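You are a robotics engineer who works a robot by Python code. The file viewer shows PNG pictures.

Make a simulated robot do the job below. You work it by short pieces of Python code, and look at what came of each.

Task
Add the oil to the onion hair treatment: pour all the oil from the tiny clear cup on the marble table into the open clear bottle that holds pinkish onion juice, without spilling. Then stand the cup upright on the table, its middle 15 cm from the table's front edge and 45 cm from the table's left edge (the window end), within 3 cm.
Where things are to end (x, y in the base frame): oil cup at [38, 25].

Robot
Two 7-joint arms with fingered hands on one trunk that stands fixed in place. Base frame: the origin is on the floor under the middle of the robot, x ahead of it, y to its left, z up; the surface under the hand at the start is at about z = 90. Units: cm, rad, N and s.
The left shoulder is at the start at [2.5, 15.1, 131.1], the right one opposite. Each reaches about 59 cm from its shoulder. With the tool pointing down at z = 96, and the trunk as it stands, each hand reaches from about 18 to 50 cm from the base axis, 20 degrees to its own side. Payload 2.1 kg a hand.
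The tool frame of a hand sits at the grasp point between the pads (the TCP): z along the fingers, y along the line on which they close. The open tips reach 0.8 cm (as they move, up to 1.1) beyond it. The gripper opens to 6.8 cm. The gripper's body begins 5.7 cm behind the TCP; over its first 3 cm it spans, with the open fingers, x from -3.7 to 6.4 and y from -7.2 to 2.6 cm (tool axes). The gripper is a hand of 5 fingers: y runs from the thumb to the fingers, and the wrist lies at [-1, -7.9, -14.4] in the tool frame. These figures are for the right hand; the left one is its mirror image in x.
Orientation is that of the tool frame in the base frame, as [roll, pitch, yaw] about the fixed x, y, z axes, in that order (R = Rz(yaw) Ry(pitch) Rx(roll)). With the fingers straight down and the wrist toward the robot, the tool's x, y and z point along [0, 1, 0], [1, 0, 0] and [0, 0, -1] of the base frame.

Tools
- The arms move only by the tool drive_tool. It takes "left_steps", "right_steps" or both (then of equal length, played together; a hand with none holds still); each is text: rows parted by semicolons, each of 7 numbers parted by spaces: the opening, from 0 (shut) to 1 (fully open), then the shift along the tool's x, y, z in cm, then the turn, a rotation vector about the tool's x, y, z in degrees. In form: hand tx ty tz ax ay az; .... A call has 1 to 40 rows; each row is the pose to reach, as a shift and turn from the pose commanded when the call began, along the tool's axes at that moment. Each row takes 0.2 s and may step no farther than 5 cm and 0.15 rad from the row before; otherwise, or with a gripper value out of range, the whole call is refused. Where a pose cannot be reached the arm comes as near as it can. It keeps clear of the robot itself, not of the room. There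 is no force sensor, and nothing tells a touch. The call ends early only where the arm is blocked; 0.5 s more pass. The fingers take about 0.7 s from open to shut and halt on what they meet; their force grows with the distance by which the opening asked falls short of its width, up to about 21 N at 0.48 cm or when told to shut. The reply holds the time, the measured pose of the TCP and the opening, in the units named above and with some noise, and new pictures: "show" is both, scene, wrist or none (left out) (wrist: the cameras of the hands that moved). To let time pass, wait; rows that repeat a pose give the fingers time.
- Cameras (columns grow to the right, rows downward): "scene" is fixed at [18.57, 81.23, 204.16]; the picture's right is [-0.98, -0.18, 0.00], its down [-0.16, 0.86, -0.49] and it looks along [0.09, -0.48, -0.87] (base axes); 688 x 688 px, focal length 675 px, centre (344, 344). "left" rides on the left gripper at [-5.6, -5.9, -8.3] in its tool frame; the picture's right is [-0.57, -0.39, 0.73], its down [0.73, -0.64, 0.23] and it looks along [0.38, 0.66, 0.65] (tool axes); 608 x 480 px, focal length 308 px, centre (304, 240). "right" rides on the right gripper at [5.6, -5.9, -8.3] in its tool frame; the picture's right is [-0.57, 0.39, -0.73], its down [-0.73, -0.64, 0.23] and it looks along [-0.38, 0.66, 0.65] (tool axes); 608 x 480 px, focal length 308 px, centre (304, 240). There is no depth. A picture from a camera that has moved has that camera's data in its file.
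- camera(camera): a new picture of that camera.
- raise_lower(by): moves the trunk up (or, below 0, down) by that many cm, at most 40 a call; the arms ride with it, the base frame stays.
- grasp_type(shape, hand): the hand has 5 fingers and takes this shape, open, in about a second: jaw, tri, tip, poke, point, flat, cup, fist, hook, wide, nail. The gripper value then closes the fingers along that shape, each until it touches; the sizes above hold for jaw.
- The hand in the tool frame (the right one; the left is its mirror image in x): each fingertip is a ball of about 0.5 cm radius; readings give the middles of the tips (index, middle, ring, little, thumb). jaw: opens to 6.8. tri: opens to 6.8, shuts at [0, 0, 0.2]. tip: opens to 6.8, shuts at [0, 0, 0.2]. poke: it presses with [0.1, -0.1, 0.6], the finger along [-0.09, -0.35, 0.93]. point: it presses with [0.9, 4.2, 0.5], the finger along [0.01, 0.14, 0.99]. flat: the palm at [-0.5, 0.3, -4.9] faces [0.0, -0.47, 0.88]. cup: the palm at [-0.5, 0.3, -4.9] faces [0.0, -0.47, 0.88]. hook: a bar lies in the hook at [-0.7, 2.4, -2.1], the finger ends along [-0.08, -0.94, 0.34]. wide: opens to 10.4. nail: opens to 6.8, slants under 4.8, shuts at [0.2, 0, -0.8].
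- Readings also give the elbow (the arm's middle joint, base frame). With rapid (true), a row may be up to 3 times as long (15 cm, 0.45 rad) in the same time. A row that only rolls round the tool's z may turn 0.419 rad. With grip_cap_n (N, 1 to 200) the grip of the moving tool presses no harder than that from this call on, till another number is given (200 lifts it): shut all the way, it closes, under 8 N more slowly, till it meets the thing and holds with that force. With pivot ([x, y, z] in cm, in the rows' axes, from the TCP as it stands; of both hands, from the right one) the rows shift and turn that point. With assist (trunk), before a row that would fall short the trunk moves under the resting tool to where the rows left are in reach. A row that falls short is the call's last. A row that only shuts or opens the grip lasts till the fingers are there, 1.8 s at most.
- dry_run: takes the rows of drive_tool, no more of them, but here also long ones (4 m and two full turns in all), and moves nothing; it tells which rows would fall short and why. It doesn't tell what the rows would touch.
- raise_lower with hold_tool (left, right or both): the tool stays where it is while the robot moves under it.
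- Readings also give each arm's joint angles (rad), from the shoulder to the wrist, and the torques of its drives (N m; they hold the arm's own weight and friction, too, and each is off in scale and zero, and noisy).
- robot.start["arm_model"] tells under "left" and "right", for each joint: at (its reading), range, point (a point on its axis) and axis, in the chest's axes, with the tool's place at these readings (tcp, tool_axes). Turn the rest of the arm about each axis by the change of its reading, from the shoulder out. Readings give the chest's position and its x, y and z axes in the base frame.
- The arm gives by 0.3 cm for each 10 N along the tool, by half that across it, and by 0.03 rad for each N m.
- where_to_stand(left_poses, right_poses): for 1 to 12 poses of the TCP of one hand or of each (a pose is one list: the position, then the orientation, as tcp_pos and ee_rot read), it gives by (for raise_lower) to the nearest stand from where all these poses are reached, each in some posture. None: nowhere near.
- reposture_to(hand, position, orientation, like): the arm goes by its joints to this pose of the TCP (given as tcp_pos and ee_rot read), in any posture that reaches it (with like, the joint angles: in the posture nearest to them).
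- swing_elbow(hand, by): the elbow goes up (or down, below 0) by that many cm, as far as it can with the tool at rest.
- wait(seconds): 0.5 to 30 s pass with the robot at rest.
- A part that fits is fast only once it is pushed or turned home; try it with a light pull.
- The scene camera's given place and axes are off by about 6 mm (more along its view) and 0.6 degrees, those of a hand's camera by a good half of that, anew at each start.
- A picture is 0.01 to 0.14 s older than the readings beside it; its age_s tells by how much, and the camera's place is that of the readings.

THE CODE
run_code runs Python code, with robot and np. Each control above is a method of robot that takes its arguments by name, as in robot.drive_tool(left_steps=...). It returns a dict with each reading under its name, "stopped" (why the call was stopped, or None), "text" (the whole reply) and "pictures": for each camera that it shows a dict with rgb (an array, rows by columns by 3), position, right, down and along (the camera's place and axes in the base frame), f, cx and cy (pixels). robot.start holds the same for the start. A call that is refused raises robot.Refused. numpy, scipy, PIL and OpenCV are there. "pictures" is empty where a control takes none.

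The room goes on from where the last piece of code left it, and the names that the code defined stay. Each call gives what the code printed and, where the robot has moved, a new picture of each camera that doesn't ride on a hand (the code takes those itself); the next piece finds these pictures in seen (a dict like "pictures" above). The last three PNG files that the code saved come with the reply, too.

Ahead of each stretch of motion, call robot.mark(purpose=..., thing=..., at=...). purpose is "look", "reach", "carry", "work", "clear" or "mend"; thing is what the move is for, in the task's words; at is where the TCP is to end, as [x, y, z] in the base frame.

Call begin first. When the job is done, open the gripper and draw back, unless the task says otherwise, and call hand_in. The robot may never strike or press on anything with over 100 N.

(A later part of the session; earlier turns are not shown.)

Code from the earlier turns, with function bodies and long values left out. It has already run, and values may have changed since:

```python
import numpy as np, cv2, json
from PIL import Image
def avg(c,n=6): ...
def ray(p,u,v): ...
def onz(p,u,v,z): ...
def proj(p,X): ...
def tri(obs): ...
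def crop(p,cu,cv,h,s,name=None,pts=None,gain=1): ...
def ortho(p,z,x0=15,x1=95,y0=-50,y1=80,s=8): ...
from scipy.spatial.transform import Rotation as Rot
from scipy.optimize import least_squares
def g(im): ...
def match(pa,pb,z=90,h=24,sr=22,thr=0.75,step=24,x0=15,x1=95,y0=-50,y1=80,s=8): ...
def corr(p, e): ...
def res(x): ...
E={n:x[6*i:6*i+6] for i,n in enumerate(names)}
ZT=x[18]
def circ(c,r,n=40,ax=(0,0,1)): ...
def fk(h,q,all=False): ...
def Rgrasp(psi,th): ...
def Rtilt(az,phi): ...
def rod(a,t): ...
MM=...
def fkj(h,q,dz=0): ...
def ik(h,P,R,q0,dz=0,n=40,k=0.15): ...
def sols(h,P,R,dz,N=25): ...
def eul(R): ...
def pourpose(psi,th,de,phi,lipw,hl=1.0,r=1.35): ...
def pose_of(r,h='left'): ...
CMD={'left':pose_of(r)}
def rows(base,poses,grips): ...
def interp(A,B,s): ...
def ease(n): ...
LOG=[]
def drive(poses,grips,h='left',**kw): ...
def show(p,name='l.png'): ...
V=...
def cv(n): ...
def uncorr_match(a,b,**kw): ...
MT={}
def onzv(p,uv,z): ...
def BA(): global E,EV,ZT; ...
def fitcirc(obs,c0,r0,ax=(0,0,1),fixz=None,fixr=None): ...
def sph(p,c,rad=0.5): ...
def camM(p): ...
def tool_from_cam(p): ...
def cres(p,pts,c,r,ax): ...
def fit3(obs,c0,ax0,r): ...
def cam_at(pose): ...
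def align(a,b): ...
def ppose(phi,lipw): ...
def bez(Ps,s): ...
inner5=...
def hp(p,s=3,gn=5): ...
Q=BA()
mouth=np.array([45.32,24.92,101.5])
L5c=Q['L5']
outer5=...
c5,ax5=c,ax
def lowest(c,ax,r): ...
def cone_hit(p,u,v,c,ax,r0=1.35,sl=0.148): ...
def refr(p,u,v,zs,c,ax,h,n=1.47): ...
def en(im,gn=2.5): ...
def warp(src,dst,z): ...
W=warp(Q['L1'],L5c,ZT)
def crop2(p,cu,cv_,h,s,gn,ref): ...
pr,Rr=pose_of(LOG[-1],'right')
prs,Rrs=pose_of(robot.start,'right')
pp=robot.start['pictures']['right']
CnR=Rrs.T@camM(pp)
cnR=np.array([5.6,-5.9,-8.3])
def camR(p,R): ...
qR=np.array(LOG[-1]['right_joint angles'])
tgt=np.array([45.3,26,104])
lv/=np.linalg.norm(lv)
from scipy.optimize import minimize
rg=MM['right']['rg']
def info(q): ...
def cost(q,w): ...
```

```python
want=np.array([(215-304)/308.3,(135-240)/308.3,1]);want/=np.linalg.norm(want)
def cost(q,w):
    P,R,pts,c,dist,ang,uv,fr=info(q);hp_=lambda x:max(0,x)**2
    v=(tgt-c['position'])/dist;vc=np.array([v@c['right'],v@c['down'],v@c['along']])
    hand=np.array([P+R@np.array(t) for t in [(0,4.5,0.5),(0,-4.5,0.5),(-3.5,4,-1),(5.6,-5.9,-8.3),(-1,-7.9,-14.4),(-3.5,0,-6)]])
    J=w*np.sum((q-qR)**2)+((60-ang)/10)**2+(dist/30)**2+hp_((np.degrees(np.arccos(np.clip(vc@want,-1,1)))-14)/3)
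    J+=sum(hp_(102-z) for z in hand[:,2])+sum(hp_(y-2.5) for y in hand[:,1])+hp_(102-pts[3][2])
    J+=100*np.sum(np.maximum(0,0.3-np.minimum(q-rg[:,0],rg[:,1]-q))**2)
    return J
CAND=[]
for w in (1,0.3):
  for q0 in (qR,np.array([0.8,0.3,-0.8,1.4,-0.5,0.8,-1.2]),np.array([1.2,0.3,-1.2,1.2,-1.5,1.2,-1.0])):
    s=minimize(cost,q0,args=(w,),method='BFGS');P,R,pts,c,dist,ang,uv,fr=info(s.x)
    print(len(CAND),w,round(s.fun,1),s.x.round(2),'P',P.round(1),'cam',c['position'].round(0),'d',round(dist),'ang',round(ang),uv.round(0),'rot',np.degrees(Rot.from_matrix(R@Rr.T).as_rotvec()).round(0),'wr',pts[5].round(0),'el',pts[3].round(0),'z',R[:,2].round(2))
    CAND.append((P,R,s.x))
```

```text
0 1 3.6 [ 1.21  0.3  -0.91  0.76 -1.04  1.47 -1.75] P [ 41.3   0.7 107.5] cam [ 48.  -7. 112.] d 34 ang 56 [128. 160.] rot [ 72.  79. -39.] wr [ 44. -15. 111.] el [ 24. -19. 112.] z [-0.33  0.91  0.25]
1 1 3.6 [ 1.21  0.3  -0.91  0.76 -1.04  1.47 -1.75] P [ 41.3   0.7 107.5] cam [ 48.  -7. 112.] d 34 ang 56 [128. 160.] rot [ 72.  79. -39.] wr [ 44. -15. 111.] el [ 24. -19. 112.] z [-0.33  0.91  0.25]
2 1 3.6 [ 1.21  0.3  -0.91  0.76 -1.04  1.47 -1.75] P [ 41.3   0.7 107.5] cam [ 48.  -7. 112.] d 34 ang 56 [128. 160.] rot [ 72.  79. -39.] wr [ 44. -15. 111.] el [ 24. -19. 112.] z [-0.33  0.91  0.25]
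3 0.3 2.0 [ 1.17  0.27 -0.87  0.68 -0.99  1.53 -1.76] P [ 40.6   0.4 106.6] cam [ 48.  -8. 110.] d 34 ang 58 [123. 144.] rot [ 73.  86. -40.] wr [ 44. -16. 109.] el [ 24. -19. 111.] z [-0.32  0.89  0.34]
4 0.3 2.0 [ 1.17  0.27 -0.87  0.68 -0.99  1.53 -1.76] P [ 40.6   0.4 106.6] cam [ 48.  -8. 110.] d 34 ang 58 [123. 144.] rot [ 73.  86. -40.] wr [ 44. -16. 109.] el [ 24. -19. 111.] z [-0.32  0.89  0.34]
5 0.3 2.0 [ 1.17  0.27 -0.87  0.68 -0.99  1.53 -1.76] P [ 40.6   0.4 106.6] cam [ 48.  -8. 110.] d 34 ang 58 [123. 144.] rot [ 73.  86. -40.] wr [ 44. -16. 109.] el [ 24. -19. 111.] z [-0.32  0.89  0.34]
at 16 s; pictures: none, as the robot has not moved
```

```python
CMD['right']=(pr,Rr);RP=CAND[0][:2]
lipm=np.array([45.0,26.6,104.8]);T5=CMD['left']
def lpose(dphi,sh):
    Rt=Rtilt(-90,dphi);return lipm+sh+Rt@(T5[0]-lipm),Rt@T5[1]
n=18;ss=ease(n)
rp=[interp(CMD['right'],RP,s) for s in ss]
lp=[]
for i in range(1,n+1):
    a=min(1,i/3);b=np.clip(i/7,0,1);b=b*b*(3-2*b)
    lp.append(lpose(-4*a,b*np.array([0.32,-1.68,0.0])))
ls,rs=rows(CMD['left'],lp,0.0),rows(CMD['right'],rp,1.0)
d=robot.dry_run(left_steps=ls,right_steps=rs);print(d['text'])
if d['text'].startswith('every row is in reach'):
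    robot.mark(purpose='mend',thing='oil cup: stop the drip, lip over the bottle mouth',at=list(lp[-1][0]))
    r=robot.drive_tool(left_steps=ls,right_steps=rs);LOG.append(r);print(r['text'])
    CMD['left']=lp[-1];CMD['right']=rp[-1]
    L6=avg('left',6);R6=avg('right',6);show(L6);show(R6,'r.png')
    L6c=corr(L6,E['left']);R6c=corr(R6,E['right'])
    crop(R6c,*proj(R6c,[45.3,25.5,101]),45,12,'r2.png',gain=1.5)
```

```text
every row is in reach
left fingertips at the last pose, as now bent (base frame): [[47.1, 26.3, 104.3], [46.8, 27.4, 103.8], [44.0, 29.2, 107.3], [43.7, 30.0, 107.3], [44.1, 25.9, 103.8]]
right fingertips at the last pose, as now bent (base frame): [[42.2, 2.0, 104.1], [41.1, 1.9, 103.7], [40.2, 1.3, 103.4], [39.7, -0.1, 103.0], [40.6, -0.6, 111.1]]
t: 20.5
left_tcp_pos: [45.72, 26.64, 104.16]
left_ee_rot: [3.004, 0.382, 1.843]
left_width: 1.83
left_shape: tri
left_fingertips: [[-0.54, 1.25, 0.32], [0.61, 1.18, 0.31], [1.59, -0.37, -4.12], [2.42, -0.43, -4.56], [0.02, -1.77, 0.28]]
left_joint angles: [0.775, 0.82, -0.307, 1.497, 0.855, -1.157, 0.6]
left_joint torques: [6.07, 2.24, 2.31, 1.55, -0.03, 0.1, 0.05]
left_elbow: [15.11, 30.5, 108.87]
right_tcp_pos: [41.65, 0.6, 107.31]
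right_ee_rot: [-1.307, -0.251, 0.279]
right_width: 6.76
right_shape: jaw
right_fingertips: [[0.47, 3.84, 0.26], [-0.66, 3.9, 0.29], [-1.74, 3.86, 0.06], [-2.74, 3.72, -1.28], [-0.01, -3.86, 0.01]]
right_joint angles: [1.243, 0.288, -0.97, 0.698, -0.972, 1.463, -1.794]
right_joint torques: [6.91, -0.46, 1.7, 1.41, 0.23, -0.02, -0.11]
right_elbow: [23.49, -19.12, 112.35]
left joints allow a turn about the tool's z of: [1.222, -1.571]
right joints allow a turn about the tool's z of: [0.0, -1.222]
trunk travel left (down, up): [-43.0, 47.4]
chest position: [1.7, 0.11, 119.2]
chest axes: [[0.9984, -0.0001, -0.0574], [0.0, 1.0, -0.0011], [0.0574, 0.0011, 0.9984]]
at 23 s; pictures: scene, l.png, r.png, r2.png
```

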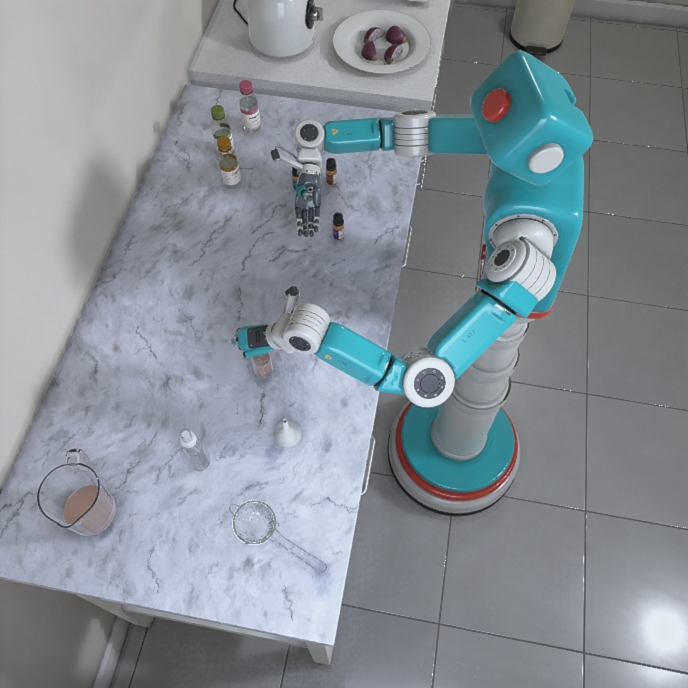

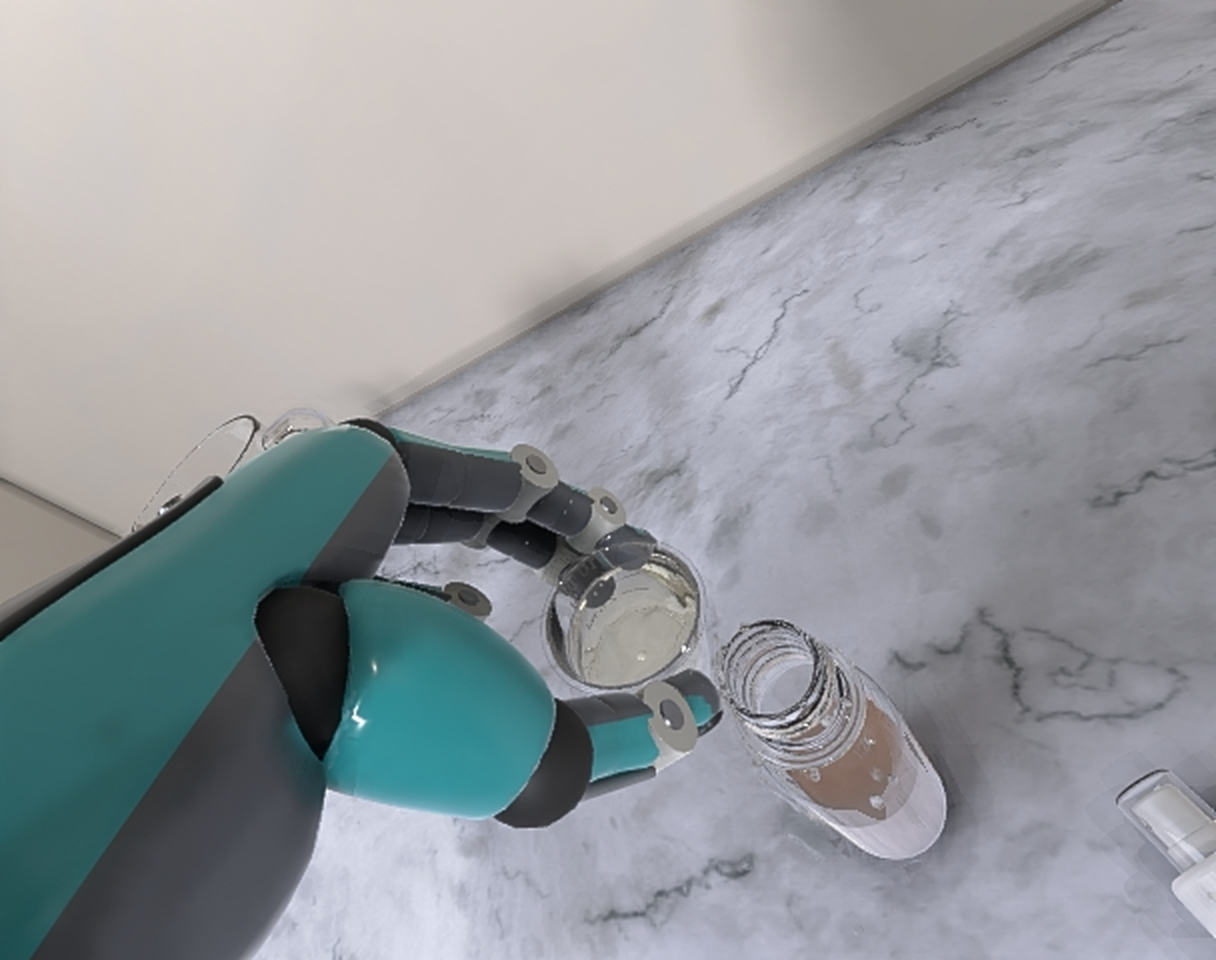

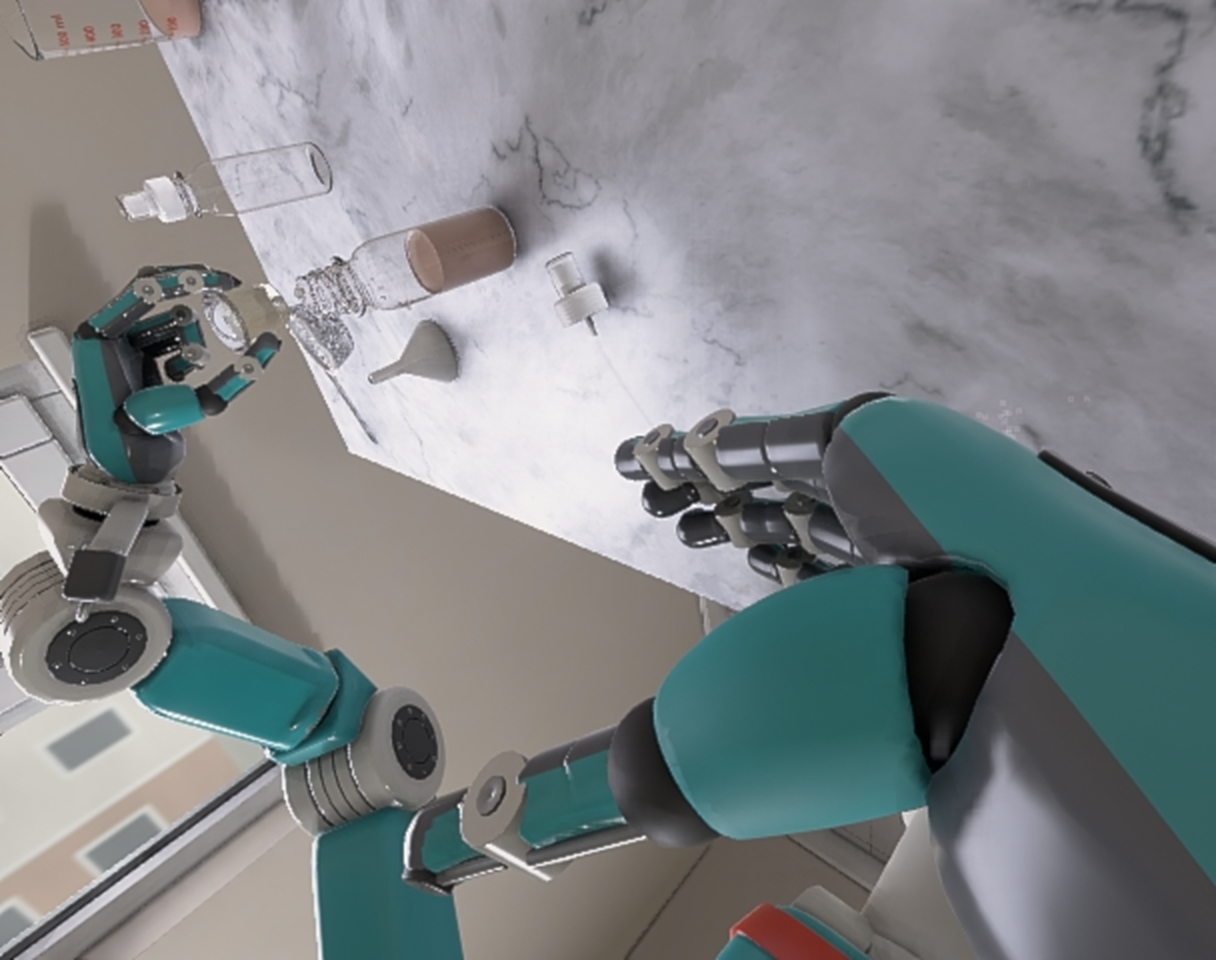

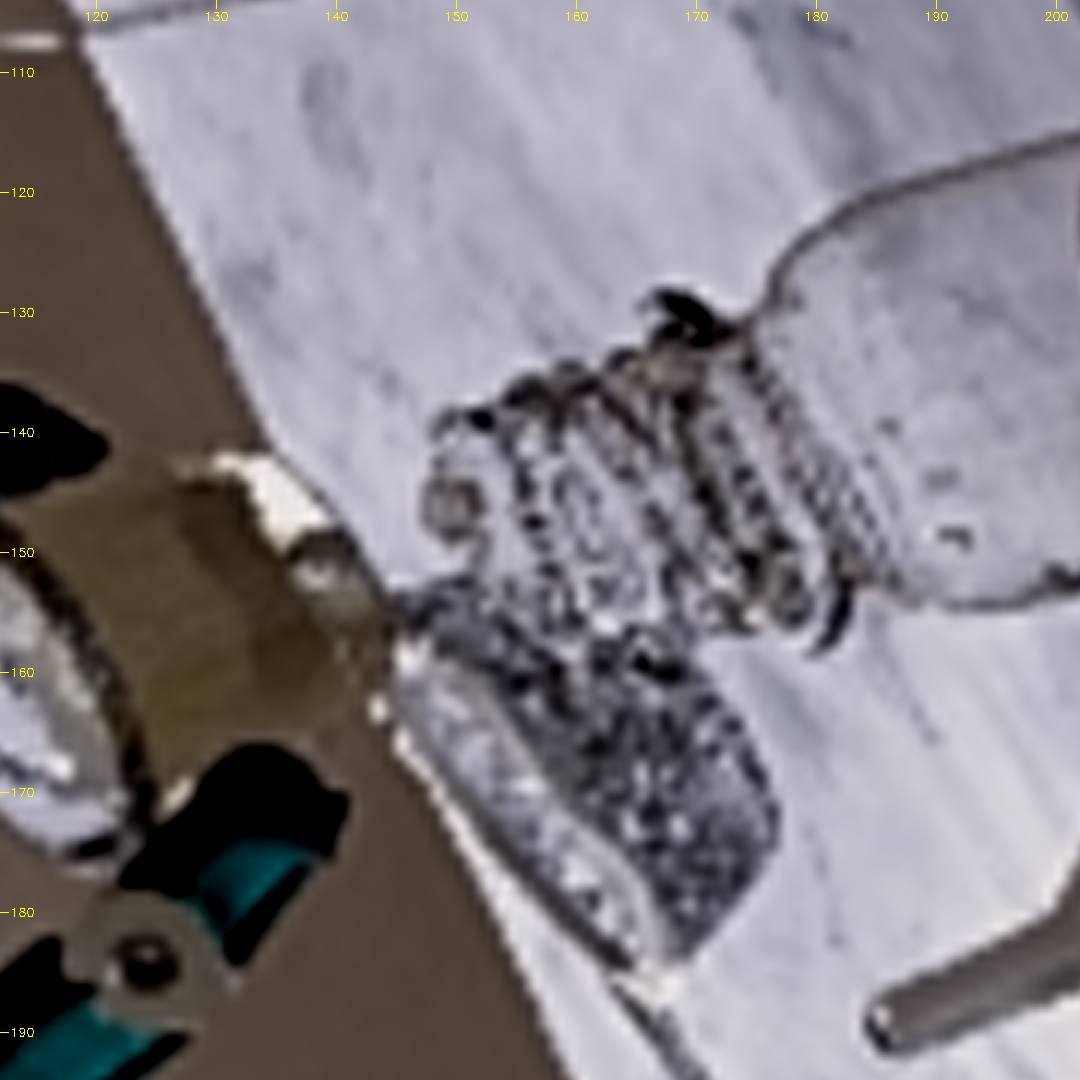

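```python
L6=avg('left',8);R6=avg('right',8)
V['L6']=('left',L6);V['R6']=('right',R6)
for a,b in [('S0','L6'),('L1','L6'),('L5','L6'),('S0','R6'),('L1','R6'),('R1','R6'),('L6','R6'),('L2','R6')]:
    MT[a,b]=uncorr_match(a,b,thr=0.8);print(a,b,len(MT[a,b]),end='; ')
Q=BA();L6c,R6c=Q['L6'],Q['R6']
def virt(p,X,half,N=900):
    # upright virtual view from the same centre, looking at X; half = half width in cm
    v=np.array(X,float)-p['position'];dist=np.linalg.norm(v);a=v/dist;rt=np.cross(a,[0,0,1.]);rt/=np.linalg.norm(rt);dn=np.cross(a,rt)
    q=dict(position=p['position'],right=rt,down=dn,along=a,f=N/2*dist/half,cx=N/2,cy=N/2)
    vv,uu=np.mgrid[0:N,0:N];D=a+((uu+.5-N/2)/q['f'])[...,None]*rt+((vv+.5-N/2)/q['f'])[...,None]*dn
    m=proj(p,p['position']+D)-.5
    q['rgb']=cv2.remap(np.array(p['rgb'],np.float32),m[...,0].astype(np.float32),m[...,1].astype(np.float32),cv2.INTER_CUBIC);return q
def vshow(q,name=None,pts=None,gain=1.3):
    im=np.clip((q['rgb']-q['rgb'].mean())*gain+135,0,255).astype(np.uint8).copy()
    for u in range(100,im.shape[0],100):
        cv2.putText(im,str(u),(u-12,20),0,0.4,(255,255,0),1);cv2.line(im,(u,0),(u,8),(255,255,0));cv2.putText(im,str(u),(10,u+4),0,0.4,(255,255,0),1);cv2.line(im,(0,u),(8,u),(255,255,0))
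    if pts is not None:
        for u in proj(q,pts): cv2.circle(im,(int(u[0]),int(u[1])),2,(255,0,0),-1)
    if name: Image.fromarray(im).save(name)
    return im
def cam_rel(p,X): return camM(p).T@(X-p['position'])
cc=cam_rel(L5c,c5);ac=camM(L5c).T@ax5
c6=L6c['position']+camM(L6c)@cc;a6=camM(L6c)@ac;print(c6,a6)
def model(c,a): return np.vstack([circ(c,1.452,24,a),circ(c-2.6*a,1.07,16,a),circ(mouth,0.985,24)])
VR=virt(R6c,[45.3,25.5,103.3],3.5);vshow(VR,'r.png',model(c6,a6))
VL=virt(L6c,[45.3,25.5,103.3],3.0);vshow(VL,'l.png',model(c6,a6))
vshow(virt(L6c,[45.3,26.5,93],4.5),'l2.png',gain=1.8)
```

```text
S0 L6 64; L1 L6 56; L5 L6 77; S0 R6 35; L1 R6 24; R1 R6 2; L6 R6 0; L2 R6 0; [[-0.5362 -0.5028  0.2216  0.0083 -0.0026 -0.0013]
 [ 0.0871 -0.4245 -0.1631  0.0036  0.0003  0.0003]
 [-0.0098 -0.0861  0.6381 -0.0025 -0.0006 -0.005 ]] 90.03597415131424 0.16836754286714495
[[-0.0047 -0.04    0.0133  0.0006  0.      0.0012]
 [ 0.1818  0.0201 -0.0489 -0.0003 -0.0009 -0.0001]
 [-0.0072  0.0116  0.0202  0.0005  0.0012 -0.0001]
 [-0.0093  0.0184 -0.0228 -0.0006  0.0007  0.0011]
 [ 0.0294 -0.0065  0.0145 -0.0001 -0.     -0.0007]
 [ 0.0087  0.0279  0.124   0.0018 -0.0002  0.0005]
 [-0.0596 -0.0461 -0.3056 -0.0054  0.     -0.002 ]
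 [-0.0161 -0.0136  0.0105  0.0003 -0.0008 -0.0008]]
[0.141 0.127 0.21  0.001 0.001 0.001 0.068 0.053 0.104 0.001 0.001 0.001 0.053 0.106 0.057 0.001 0.001 0.001 0.089]
[ 45.08523013  26.18261481 105.55603886] [-0.00060791 -0.2020547   0.97937405]
at 23 s; pictures: r.png, l.png, l2.png
```

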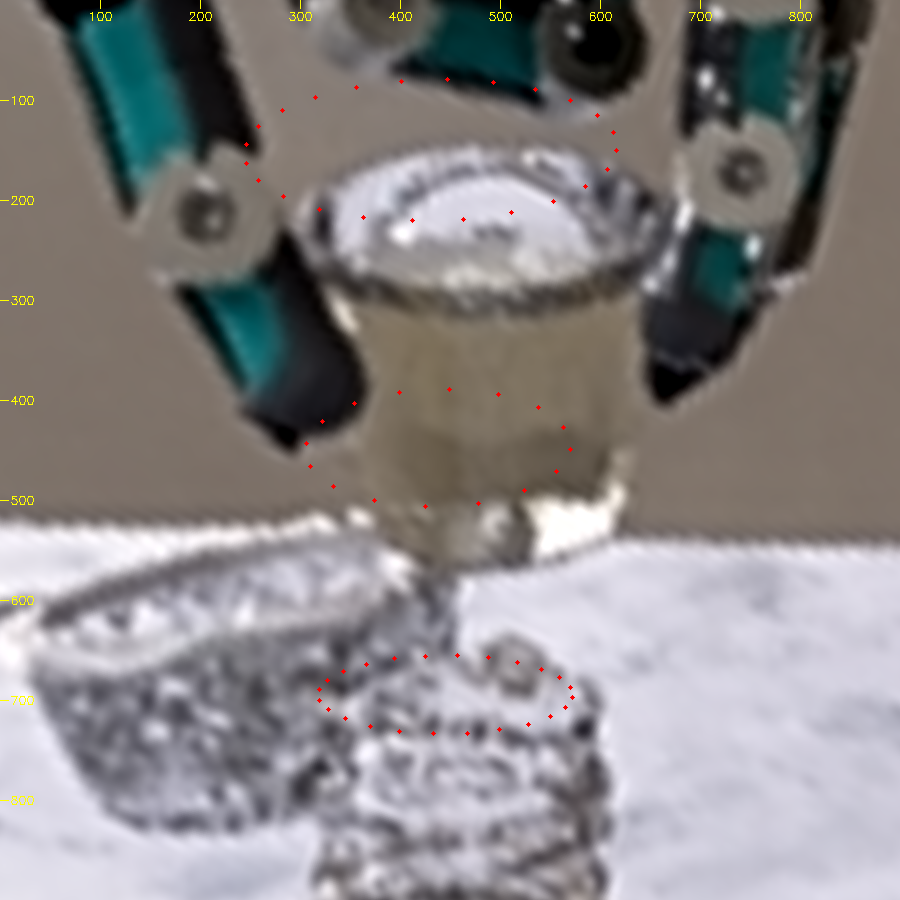

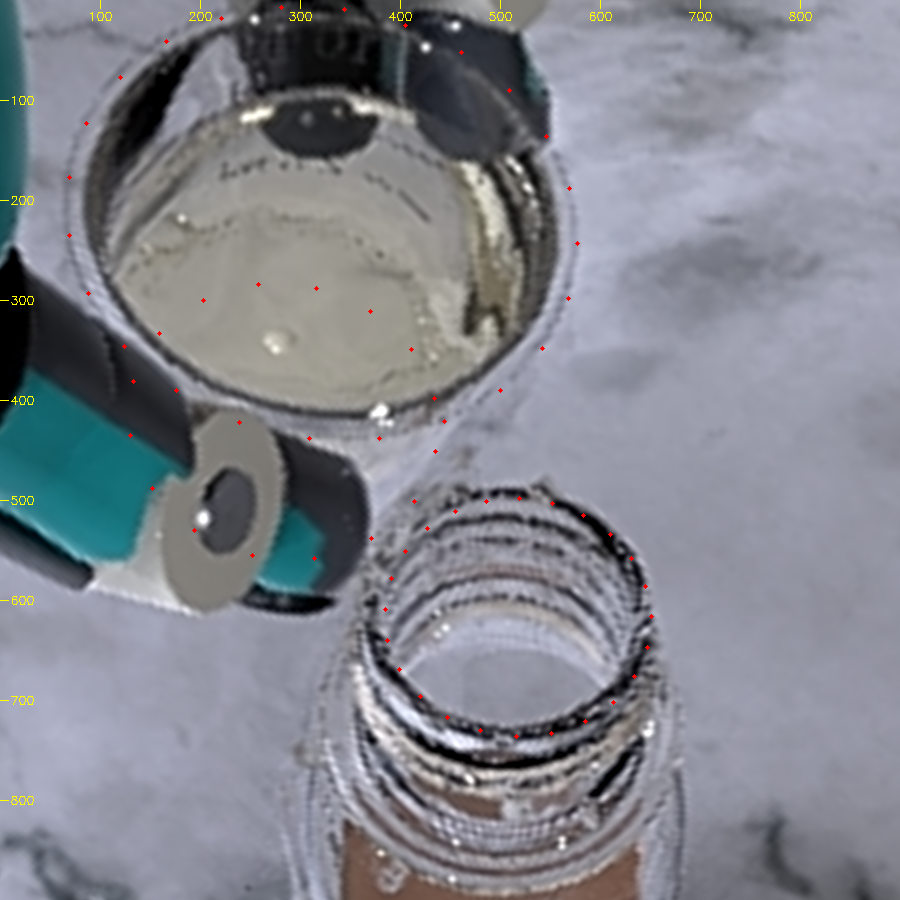

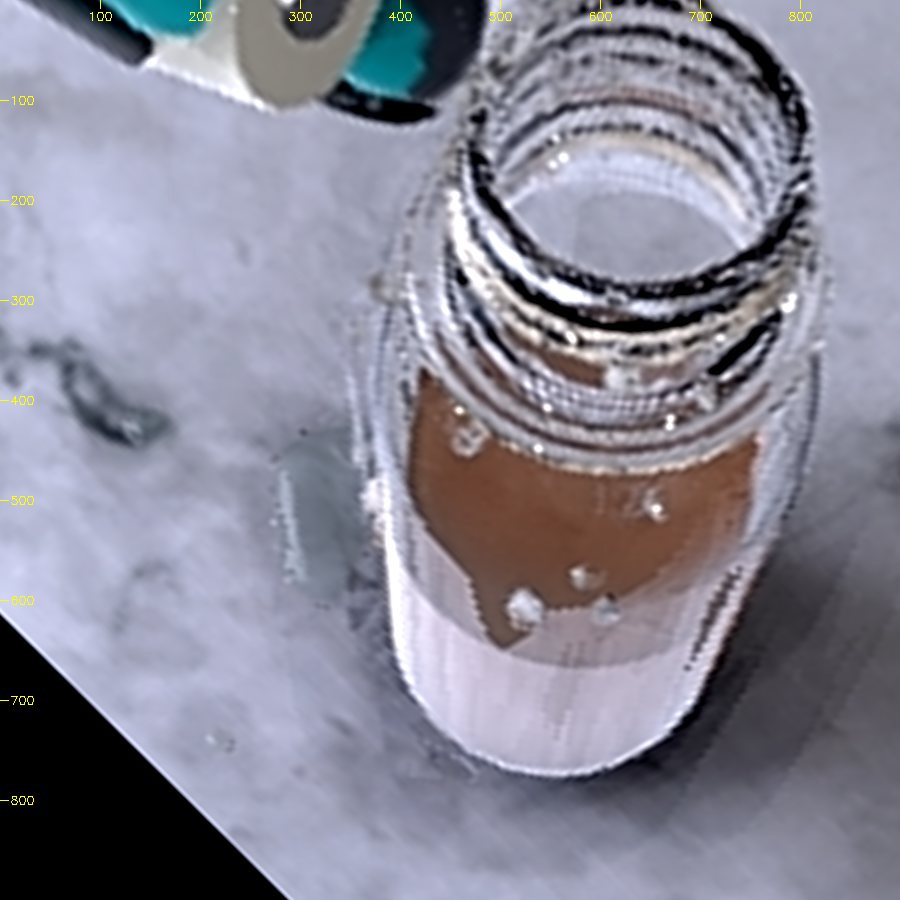

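```python
mVL=[(372,620),(378,660),(410,700),(460,725),(510,733),(570,722),(620,690),(645,640),(643,590),(610,535),(570,502),(510,493),(460,505)]
rVR=[(297,213),(330,180),(400,155),(490,147),(570,152),(640,180),(678,222),(640,275),(570,303),(490,313),(410,308),(340,285)]
bVR=[(628,520),(590,556),(540,568),(490,572),(440,570)]
def unp(x):
    a=np.array([x[3],x[4],1.]);a/=np.linalg.norm(a);return x[:3],a
def f(x):
    c,a=unp(x);m=x[7:10];q=dict(VR);q['cx']=450+x[11];q['cy']=450+x[12]
    return np.concatenate([cres(L6c,inner5,c,x[5],a)/0.4,cres(L6c,outer5,c,x[6],a)/0.5,cres(VL,mVL,m,x[10],[0,0,1])/3,
      cres(q,rVR,c,x[13],a)/6,cres(q,bVR,c-2.6*a,1.07,a)/8,(proj(q,m)-[461,699])/4,[(m[2]-101.5)/0.15,x[11]/20,x[12]/20,(x[13]-x[6])/0.05,(x[10]-0.985)/0.03]])
s=least_squares(f,np.r_[c6+[.3,.2,-.6],0,-.2,1.42,1.52,mouth,0.985,0,0,1.5],loss='soft_l1');x=s.x
cF,aF=unp(x);mF=x[7:10];print('cup',cF.round(2),aF.round(3),np.degrees(np.arccos(aF[2])).round(1),'r',x[[5,6,13]].round(2),'mouth',mF.round(2),x[10].round(3),x[11:13].round(1),np.abs(s.fun).max().round(1))
print('lip-mouth',(lowest(cF,aF,1.5)-mF).round(2),'corner-mouth',(lowest(cF-2.6*aF,aF,1.07)-mF).round(2))
pL,RL=CMD['left'];print('cup in cmd tool',(RL.T@(cF-pL)).round(2),(RL.T@aF).round(3))
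tp6,tR6=tool_from_cam(L6);print('cup in measured tool',(tR6.T@(cF-tp6)).round(2),(tR6.T@aF).round(3),tp6-pL)
q=dict(VR);q['cx']=450+x[11];q['cy']=450+x[12]
mm_=np.vstack([circ(cF,x[13],24,aF),circ(cF-2.6*aF,1.07,16,aF),circ(mF,x[10],24)])
vshow(q,'r.png',mm_)
Image.fromarray(np.hstack([crop(hp(L5c,gn=3),314,308,48,7),crop(hp(L6c,gn=3),314,308,48,7)])).save('l.png')
vshow(virt(R6c,[45.3,25.5,98],8),'r2.png')
```

```text
cup [ 45.48  26.47 105.02] [ 0.015 -0.222  0.975] 12.8 r [1.43 1.55 1.55] mouth [ 45.3   24.99 101.54] 1.011 [ 6.3 15.2] 2.8
lip-mouth [0.28 0.03 3.15] corner-mouth [0.21 1.02 0.71]
cup in cmd tool [-0.54 -0.28 -0.84] [-0.567  0.066 -0.821]
cup in measured tool [-0.39 -0.11 -0.73] [-0.564  0.065 -0.823] [-0.15027459 -0.15046161  0.14073324]
at 23 s; pictures: r.png, l.png, r2.png
```

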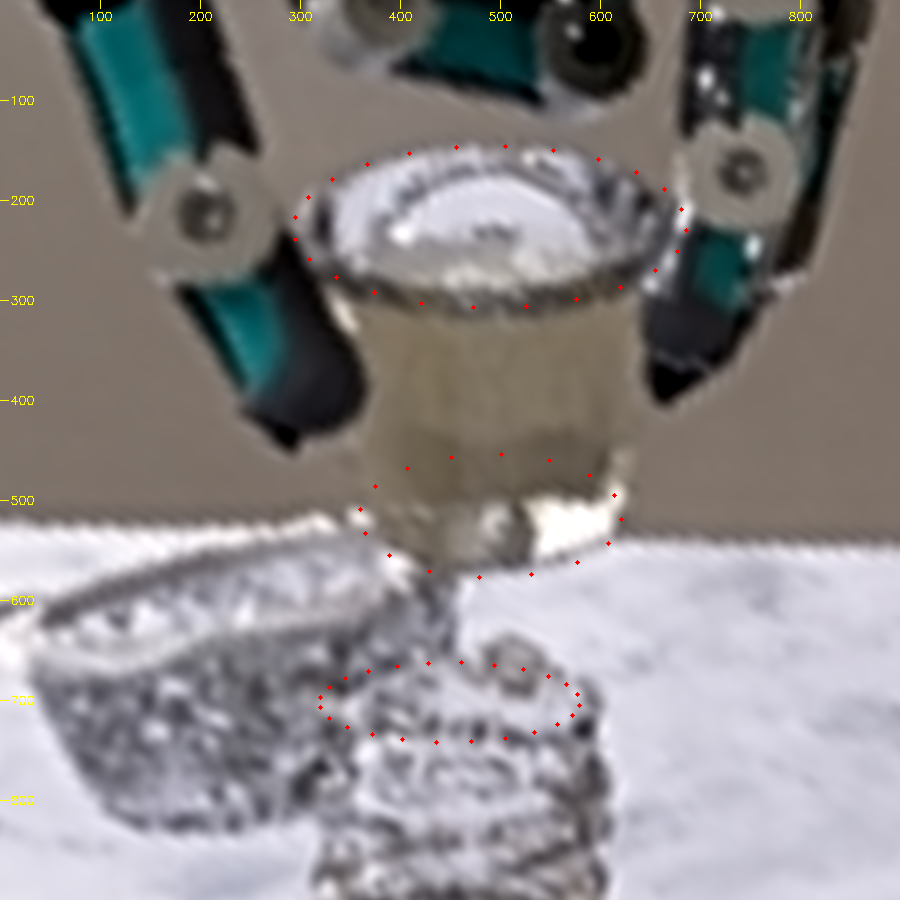

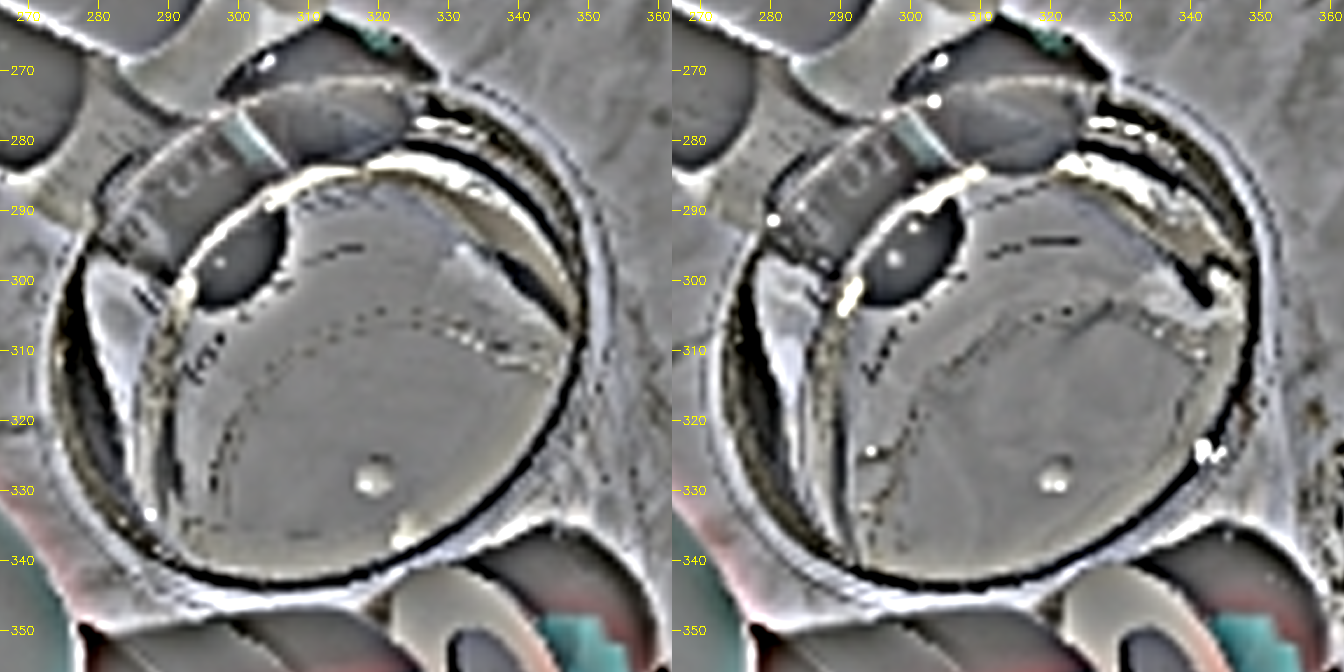

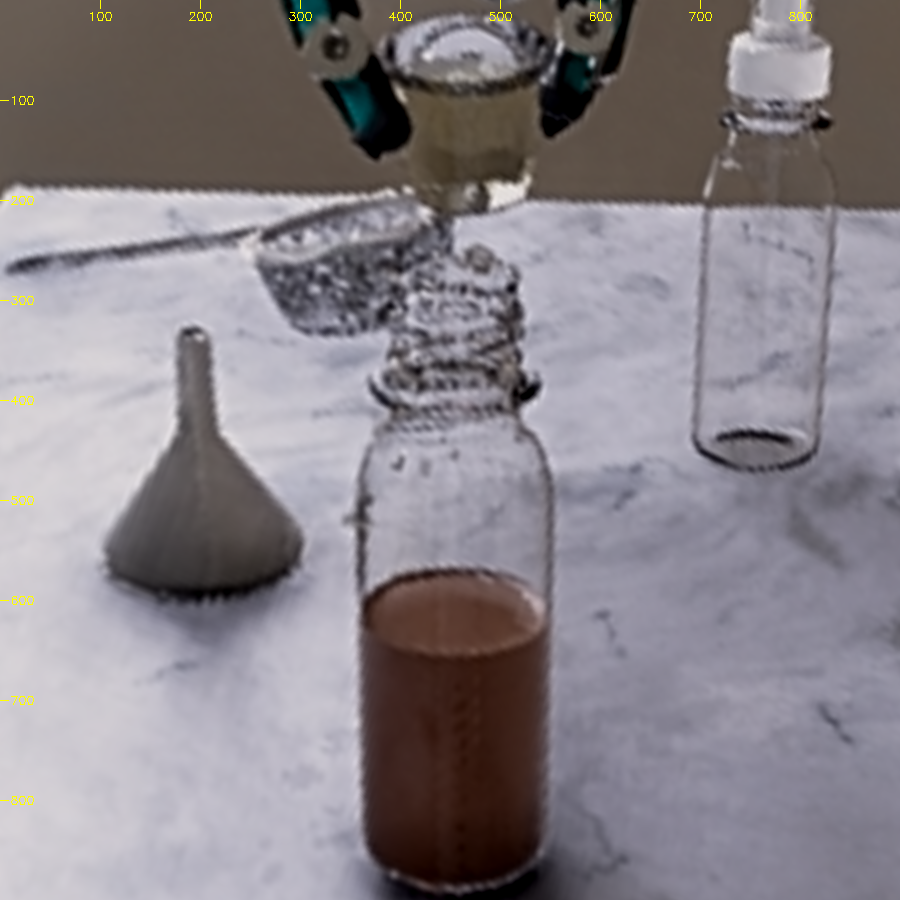

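```python
ct=np.array([-0.47,-0.2,-0.79]);at=RL.T@aF
mc=pL+RL@ct-(cF-mF);print('mouth in commanded frame',mc.round(2))
RU=align(aF,np.array([0,0,1.]))@RL
lt=ct+RU.T@np.array([0,-1.52,0])
def ppose(phi,off):
    R=Rtilt(-90,phi)@RU;return mc+np.array(off)-R@lt,R
hs=np.linspace(0,2.6,27)
cupP=np.vstack([circ([0,0,-h],1.44-h*0.37/2.6,48) for h in hs]+[circ([0,0,0],1.55,48),circ([0,0,-0.1],1.55,48),circ([0,0,-2.6],0.7,24)])
botP=np.vstack([circ([0,0,0],1.07,48),circ([0,0,0],0.92,48)]+[circ([0,0,-z],r_,48) for z,r_ in [(0.2,1.07),(0.4,1.2),(0.7,1.2),(1,1.2),(1.3,1.2),(1.7,1.2),(2.0,1.5)]])
from scipy.spatial import cKDTree
BT=cKDTree(botP)
def gap(phi,off):
    X=(cupP-[0,-1.52,0])@Rtilt(-90,phi).T+off;return BT.query(X)[0].min()
def lipoff(phi):
    y=np.interp(phi,[10,25,45,75,95,120],[0.38,0.38,0.33,0.25,0.12,0.0])
    for z in np.arange(3.2,0.4,-0.02):
        if gap(phi,np.array([0,y,z]))<0.22: break
    return np.array([0,y,z+0.02])
phis=[16,19.5,22.3]+list(np.arange(24.8,90,2.5))
offs=[lipoff(f_) for f_ in phis]
print([(round(a,1),*o[1:].round(2).tolist()) for a,o in zip(map(float,phis),offs)])
start=ppose(12.5,lipoff(12.5));print(lipoff(12.5),start[0]-pL)
pour1=[interp(CMD['left'],start,s) for s in (0.2,0.55,0.85,1.0)]+[ppose(a,o) for a,o in zip(phis,offs)]
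tt=np.array(LOG[-1]['left_fingertips'])
print(len(pour1),'min tip-bottle',np.min([BT.query(P+tt@R.T-mc)[0] for P,R in pour1],0).round(2))
rest=[ppose(a,lipoff(a)) for a in (97,104,111,118)]
print(robot.dry_run(left_steps=rows(CMD['left'],pour1+rest,0.0))['text'])
```

```text
mouth in commanded frame [ 45.37  25.06 101.47]
[(16.0, 0.38, 1.9), (19.5, 0.38, 1.64), (22.3, 0.38, 1.46), (24.8, 0.38, 1.32), (27.3, 0.37, 1.22), (29.8, 0.37, 1.14), (32.3, 0.36, 1.06), (34.8, 0.36, 0.98), (37.3, 0.35, 0.92), (39.8, 0.34, 0.86), (42.3, 0.34, 0.8), (44.8, 0.33, 0.74), (47.3, 0.32, 0.7), (49.8, 0.32, 0.64), (52.3, 0.31, 0.6), (54.8, 0.3, 0.56), (57.3, 0.3, 0.52), (59.8, 0.29, 0.48), (62.3, 0.28, 0.44), (64.8, 0.28, 0.44), (67.3, 0.27, 0.44), (69.8, 0.26, 0.44), (72.3, 0.26, 0.44), (74.8, 0.25, 0.44), (77.3, 0.24, 0.44), (79.8, 0.22, 0.44), (82.3, 0.2, 0.44), (84.8, 0.19, 0.44), (87.3, 0.17, 0.44), (89.8, 0.15, 0.44)]
[0.   0.38 2.24] [-0.16393241  0.37022811 -0.90762586]
34 min tip-bottle [1.8  2.44 5.33 6.22 1.17]
every row is in reach
left fingertips at the last pose, as now bent (base frame): [[46.9, 24.9, 103.5], [46.6, 25.1, 104.7], [43.8, 21.3, 105.5], [43.5, 21.0, 106.3], [44.0, 25.5, 103.2]]
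at 23 s; pictures: scene
```

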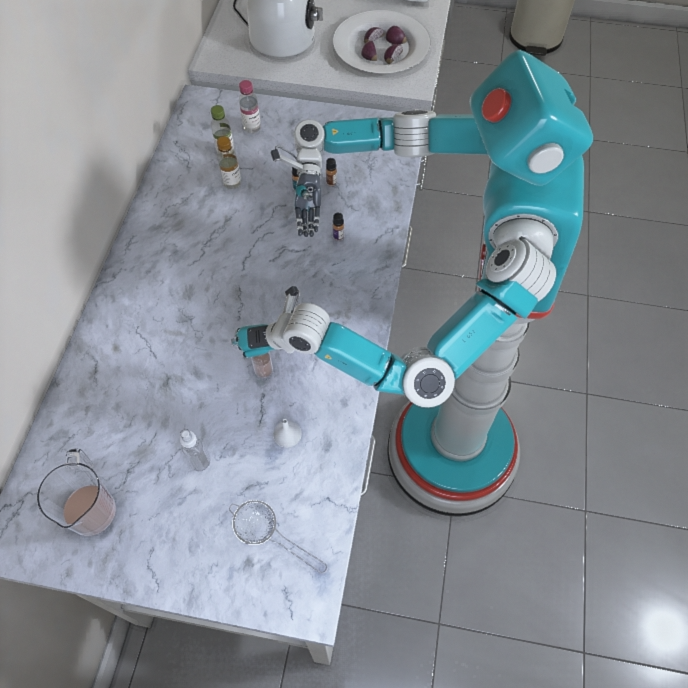

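```python
robot.mark(purpose='work',thing='pour the oil into the bottle',at=list(pour1[-1][0]))
r=drive(pour1[:4],0.0)
eL=E['left'].copy()
ccF=cam_rel(L6c,cF);acF=camM(L6c).T@aF
dR=dict(R6c);R6raw=R6
def snap(n=4):
    l=avg('left',n);rr=avg('right',n);lc=corr(l,eL);rc=dict(R6c);rc['rgb']=rr['rgb'];return l,lc,rc
def views(lc,rc,X=(45.3,25.3,102.5),half=3.2,model=True):
    c=lc['position']+camM(lc)@ccF;a=camM(lc)@acF
    print('lip-mouth by pose',(lowest(c,a,1.52)-mF).round(2),'tilt',np.degrees(np.arccos(a[2])).round(1))
    pts=np.vstack([circ(c,1.55,24,a),circ(c-2.6*a,1.07,16,a),circ(mF,1.0,24)]) if model else None
    vl=virt(lc,X,half);vr=virt(rc,X,half);vr['cx']+=6.3*3.5/half;vr['cy']+=15.2*3.5/half
    vshow(vl,'l.png',pts);vshow(vr,'r.png',pts);return vl,vr
L7,L7c,R7c=snap();vl,vr=views(L7c,R7c)
```

```text
stopped None t 23.8 pos [ 45.71  26.91 103.22] err [ 0.07 -0.24  0.05] rot err [ 0.001 -0.     0.   ] w 1.83
 q [0.726, 0.827, -0.288, 1.492, 0.866, -1.101, 0.583] elbow [14.75, 30.68, 108.49] chest [1.7, 0.11, 119.2]
 tips [[-0.54, 1.25, 0.32], [0.61, 1.18, 0.31], [1.59, -0.37, -4.12], [2.42, -0.43, -4.56], [0.02, -1.77, 0.28]]
lip-mouth by pose [0.29 0.53 1.89] tilt 12.3
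at 25 s; pictures: scene, l.png, r.png
```

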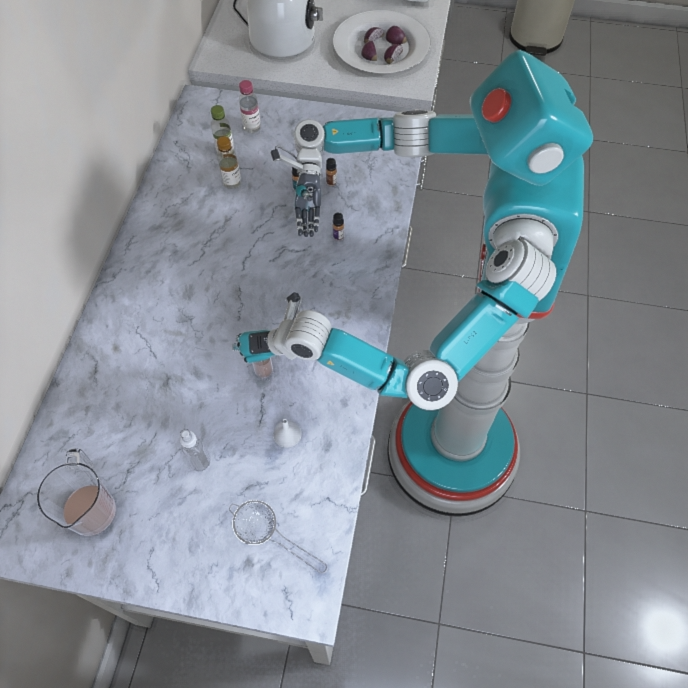

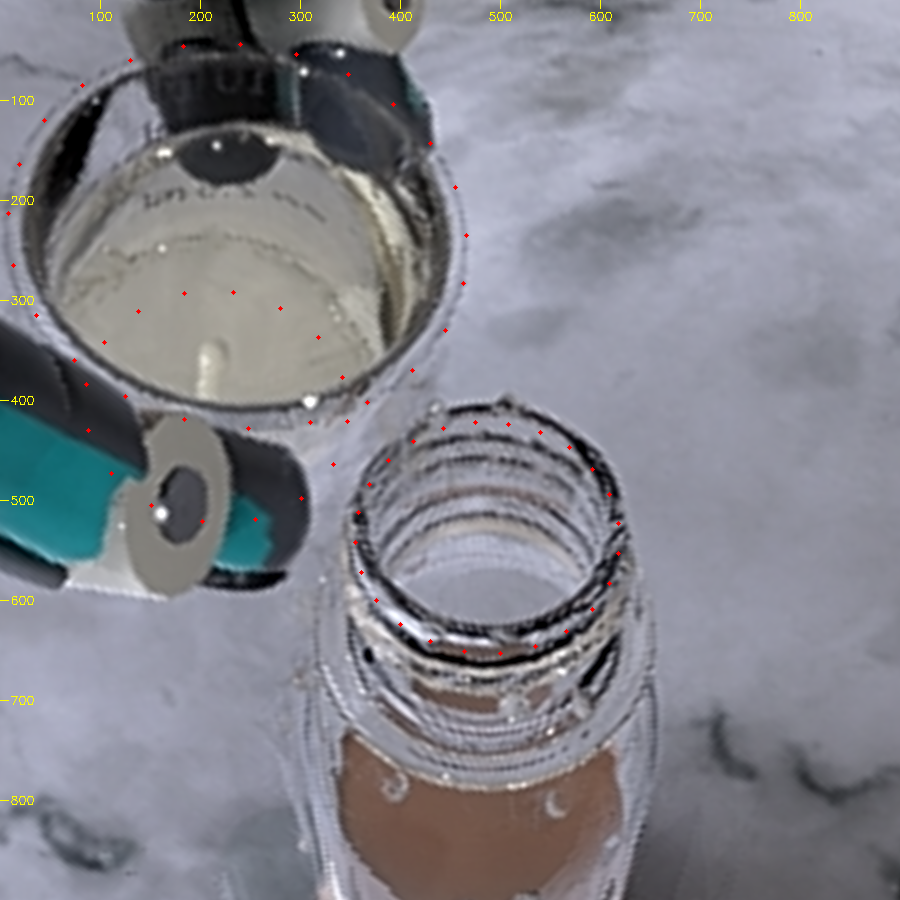

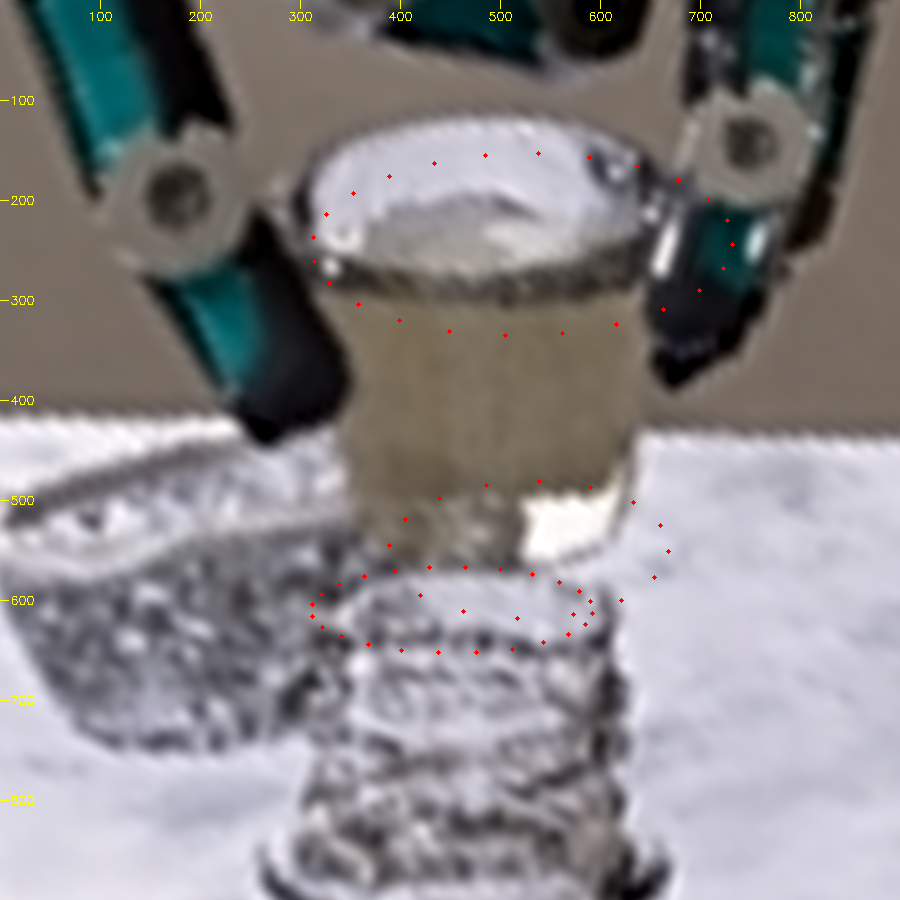

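```python
def relfit(lc,vl,vr,mL,cupR,mouthR):
    c=lc['position']+camM(lc)@ccF;a=camM(lc)@acF
    def f(m): return np.r_[cres(vl,mL,m,1.011,[0,0,1])/4,((proj(vr,c)-proj(vr,m))-(np.array(cupR)-mouthR))/4]
    s=least_squares(f,mF);m=s.x
    print('lip-mouth',(lowest(c,a,1.52)-m).round(2),'res',s.fun.round(1));return c,a,m
mL7=[(358,515),(366,560),(400,600),(450,624),(500,628),(560,612),(600,575),(617,520),(603,470),(560,425),(510,407),(460,410),(410,438),(375,470)]
c7,a7,m7=relfit(L7c,vl,vr,mL7,(482,207),(465,599))
```

```text
lip-mouth [-0.01  0.41  2.15] res [ 0.3  0.8  0.3 -0.1 -0.4 -0.1 -0.2 -0.4 -0.6 -0.1 -0.  -0.6 -2.2 -0.9  2.2 -1.7]
at 25 s; pictures: none, as the robot has not moved
```

```python
mc=mc+np.array([0,-0.03,0.06])
pour=[ppose(a,o) for a,o in zip(phis,offs)]
r=drive(pour,0.0)
fr=[]
for i in range(3):
    l=robot.camera(camera='left')['pictures']['left'];rr=robot.camera(camera='right')['pictures']['right'];fr.append((l,rr))
ims=[]
for l,rr in fr:
    lc=corr(l,eL);rc=dict(R6c);rc['rgb']=rr['rgb']
    ims.append(np.vstack([vshow(virt(lc,[45.3,25.3,101],4,500)),vshow(virt(rc,[45.3,25.3,100],6,500))]))
Image.fromarray(np.hstack(ims)).save('seq.png')
L8,L8c,R8c=snap();show(L8,'l2.png');show(R8c,'r2.png')
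```

```text
stopped None t 32.1 pos [ 45.62  25.95 103.62] err [-0.02 -0.14  0.1 ] rot err [-0.002 -0.004 -0.004] w 1.79
 q [0.86, 0.675, -0.904, 1.658, -0.337, -1.452, 0.461] elbow [17.47, 27.19, 107.8] chest [1.7, -0.03, 119.02]
 tips [[-0.56, 1.08, 0.32], [0.61, 1.18, 0.31], [1.59, -0.37, -4.12], [2.42, -0.43, -4.56], [-0.05, -1.69, 0.28]]
at 36 s; pictures: scene, seq.png, l2.png, r2.png
```

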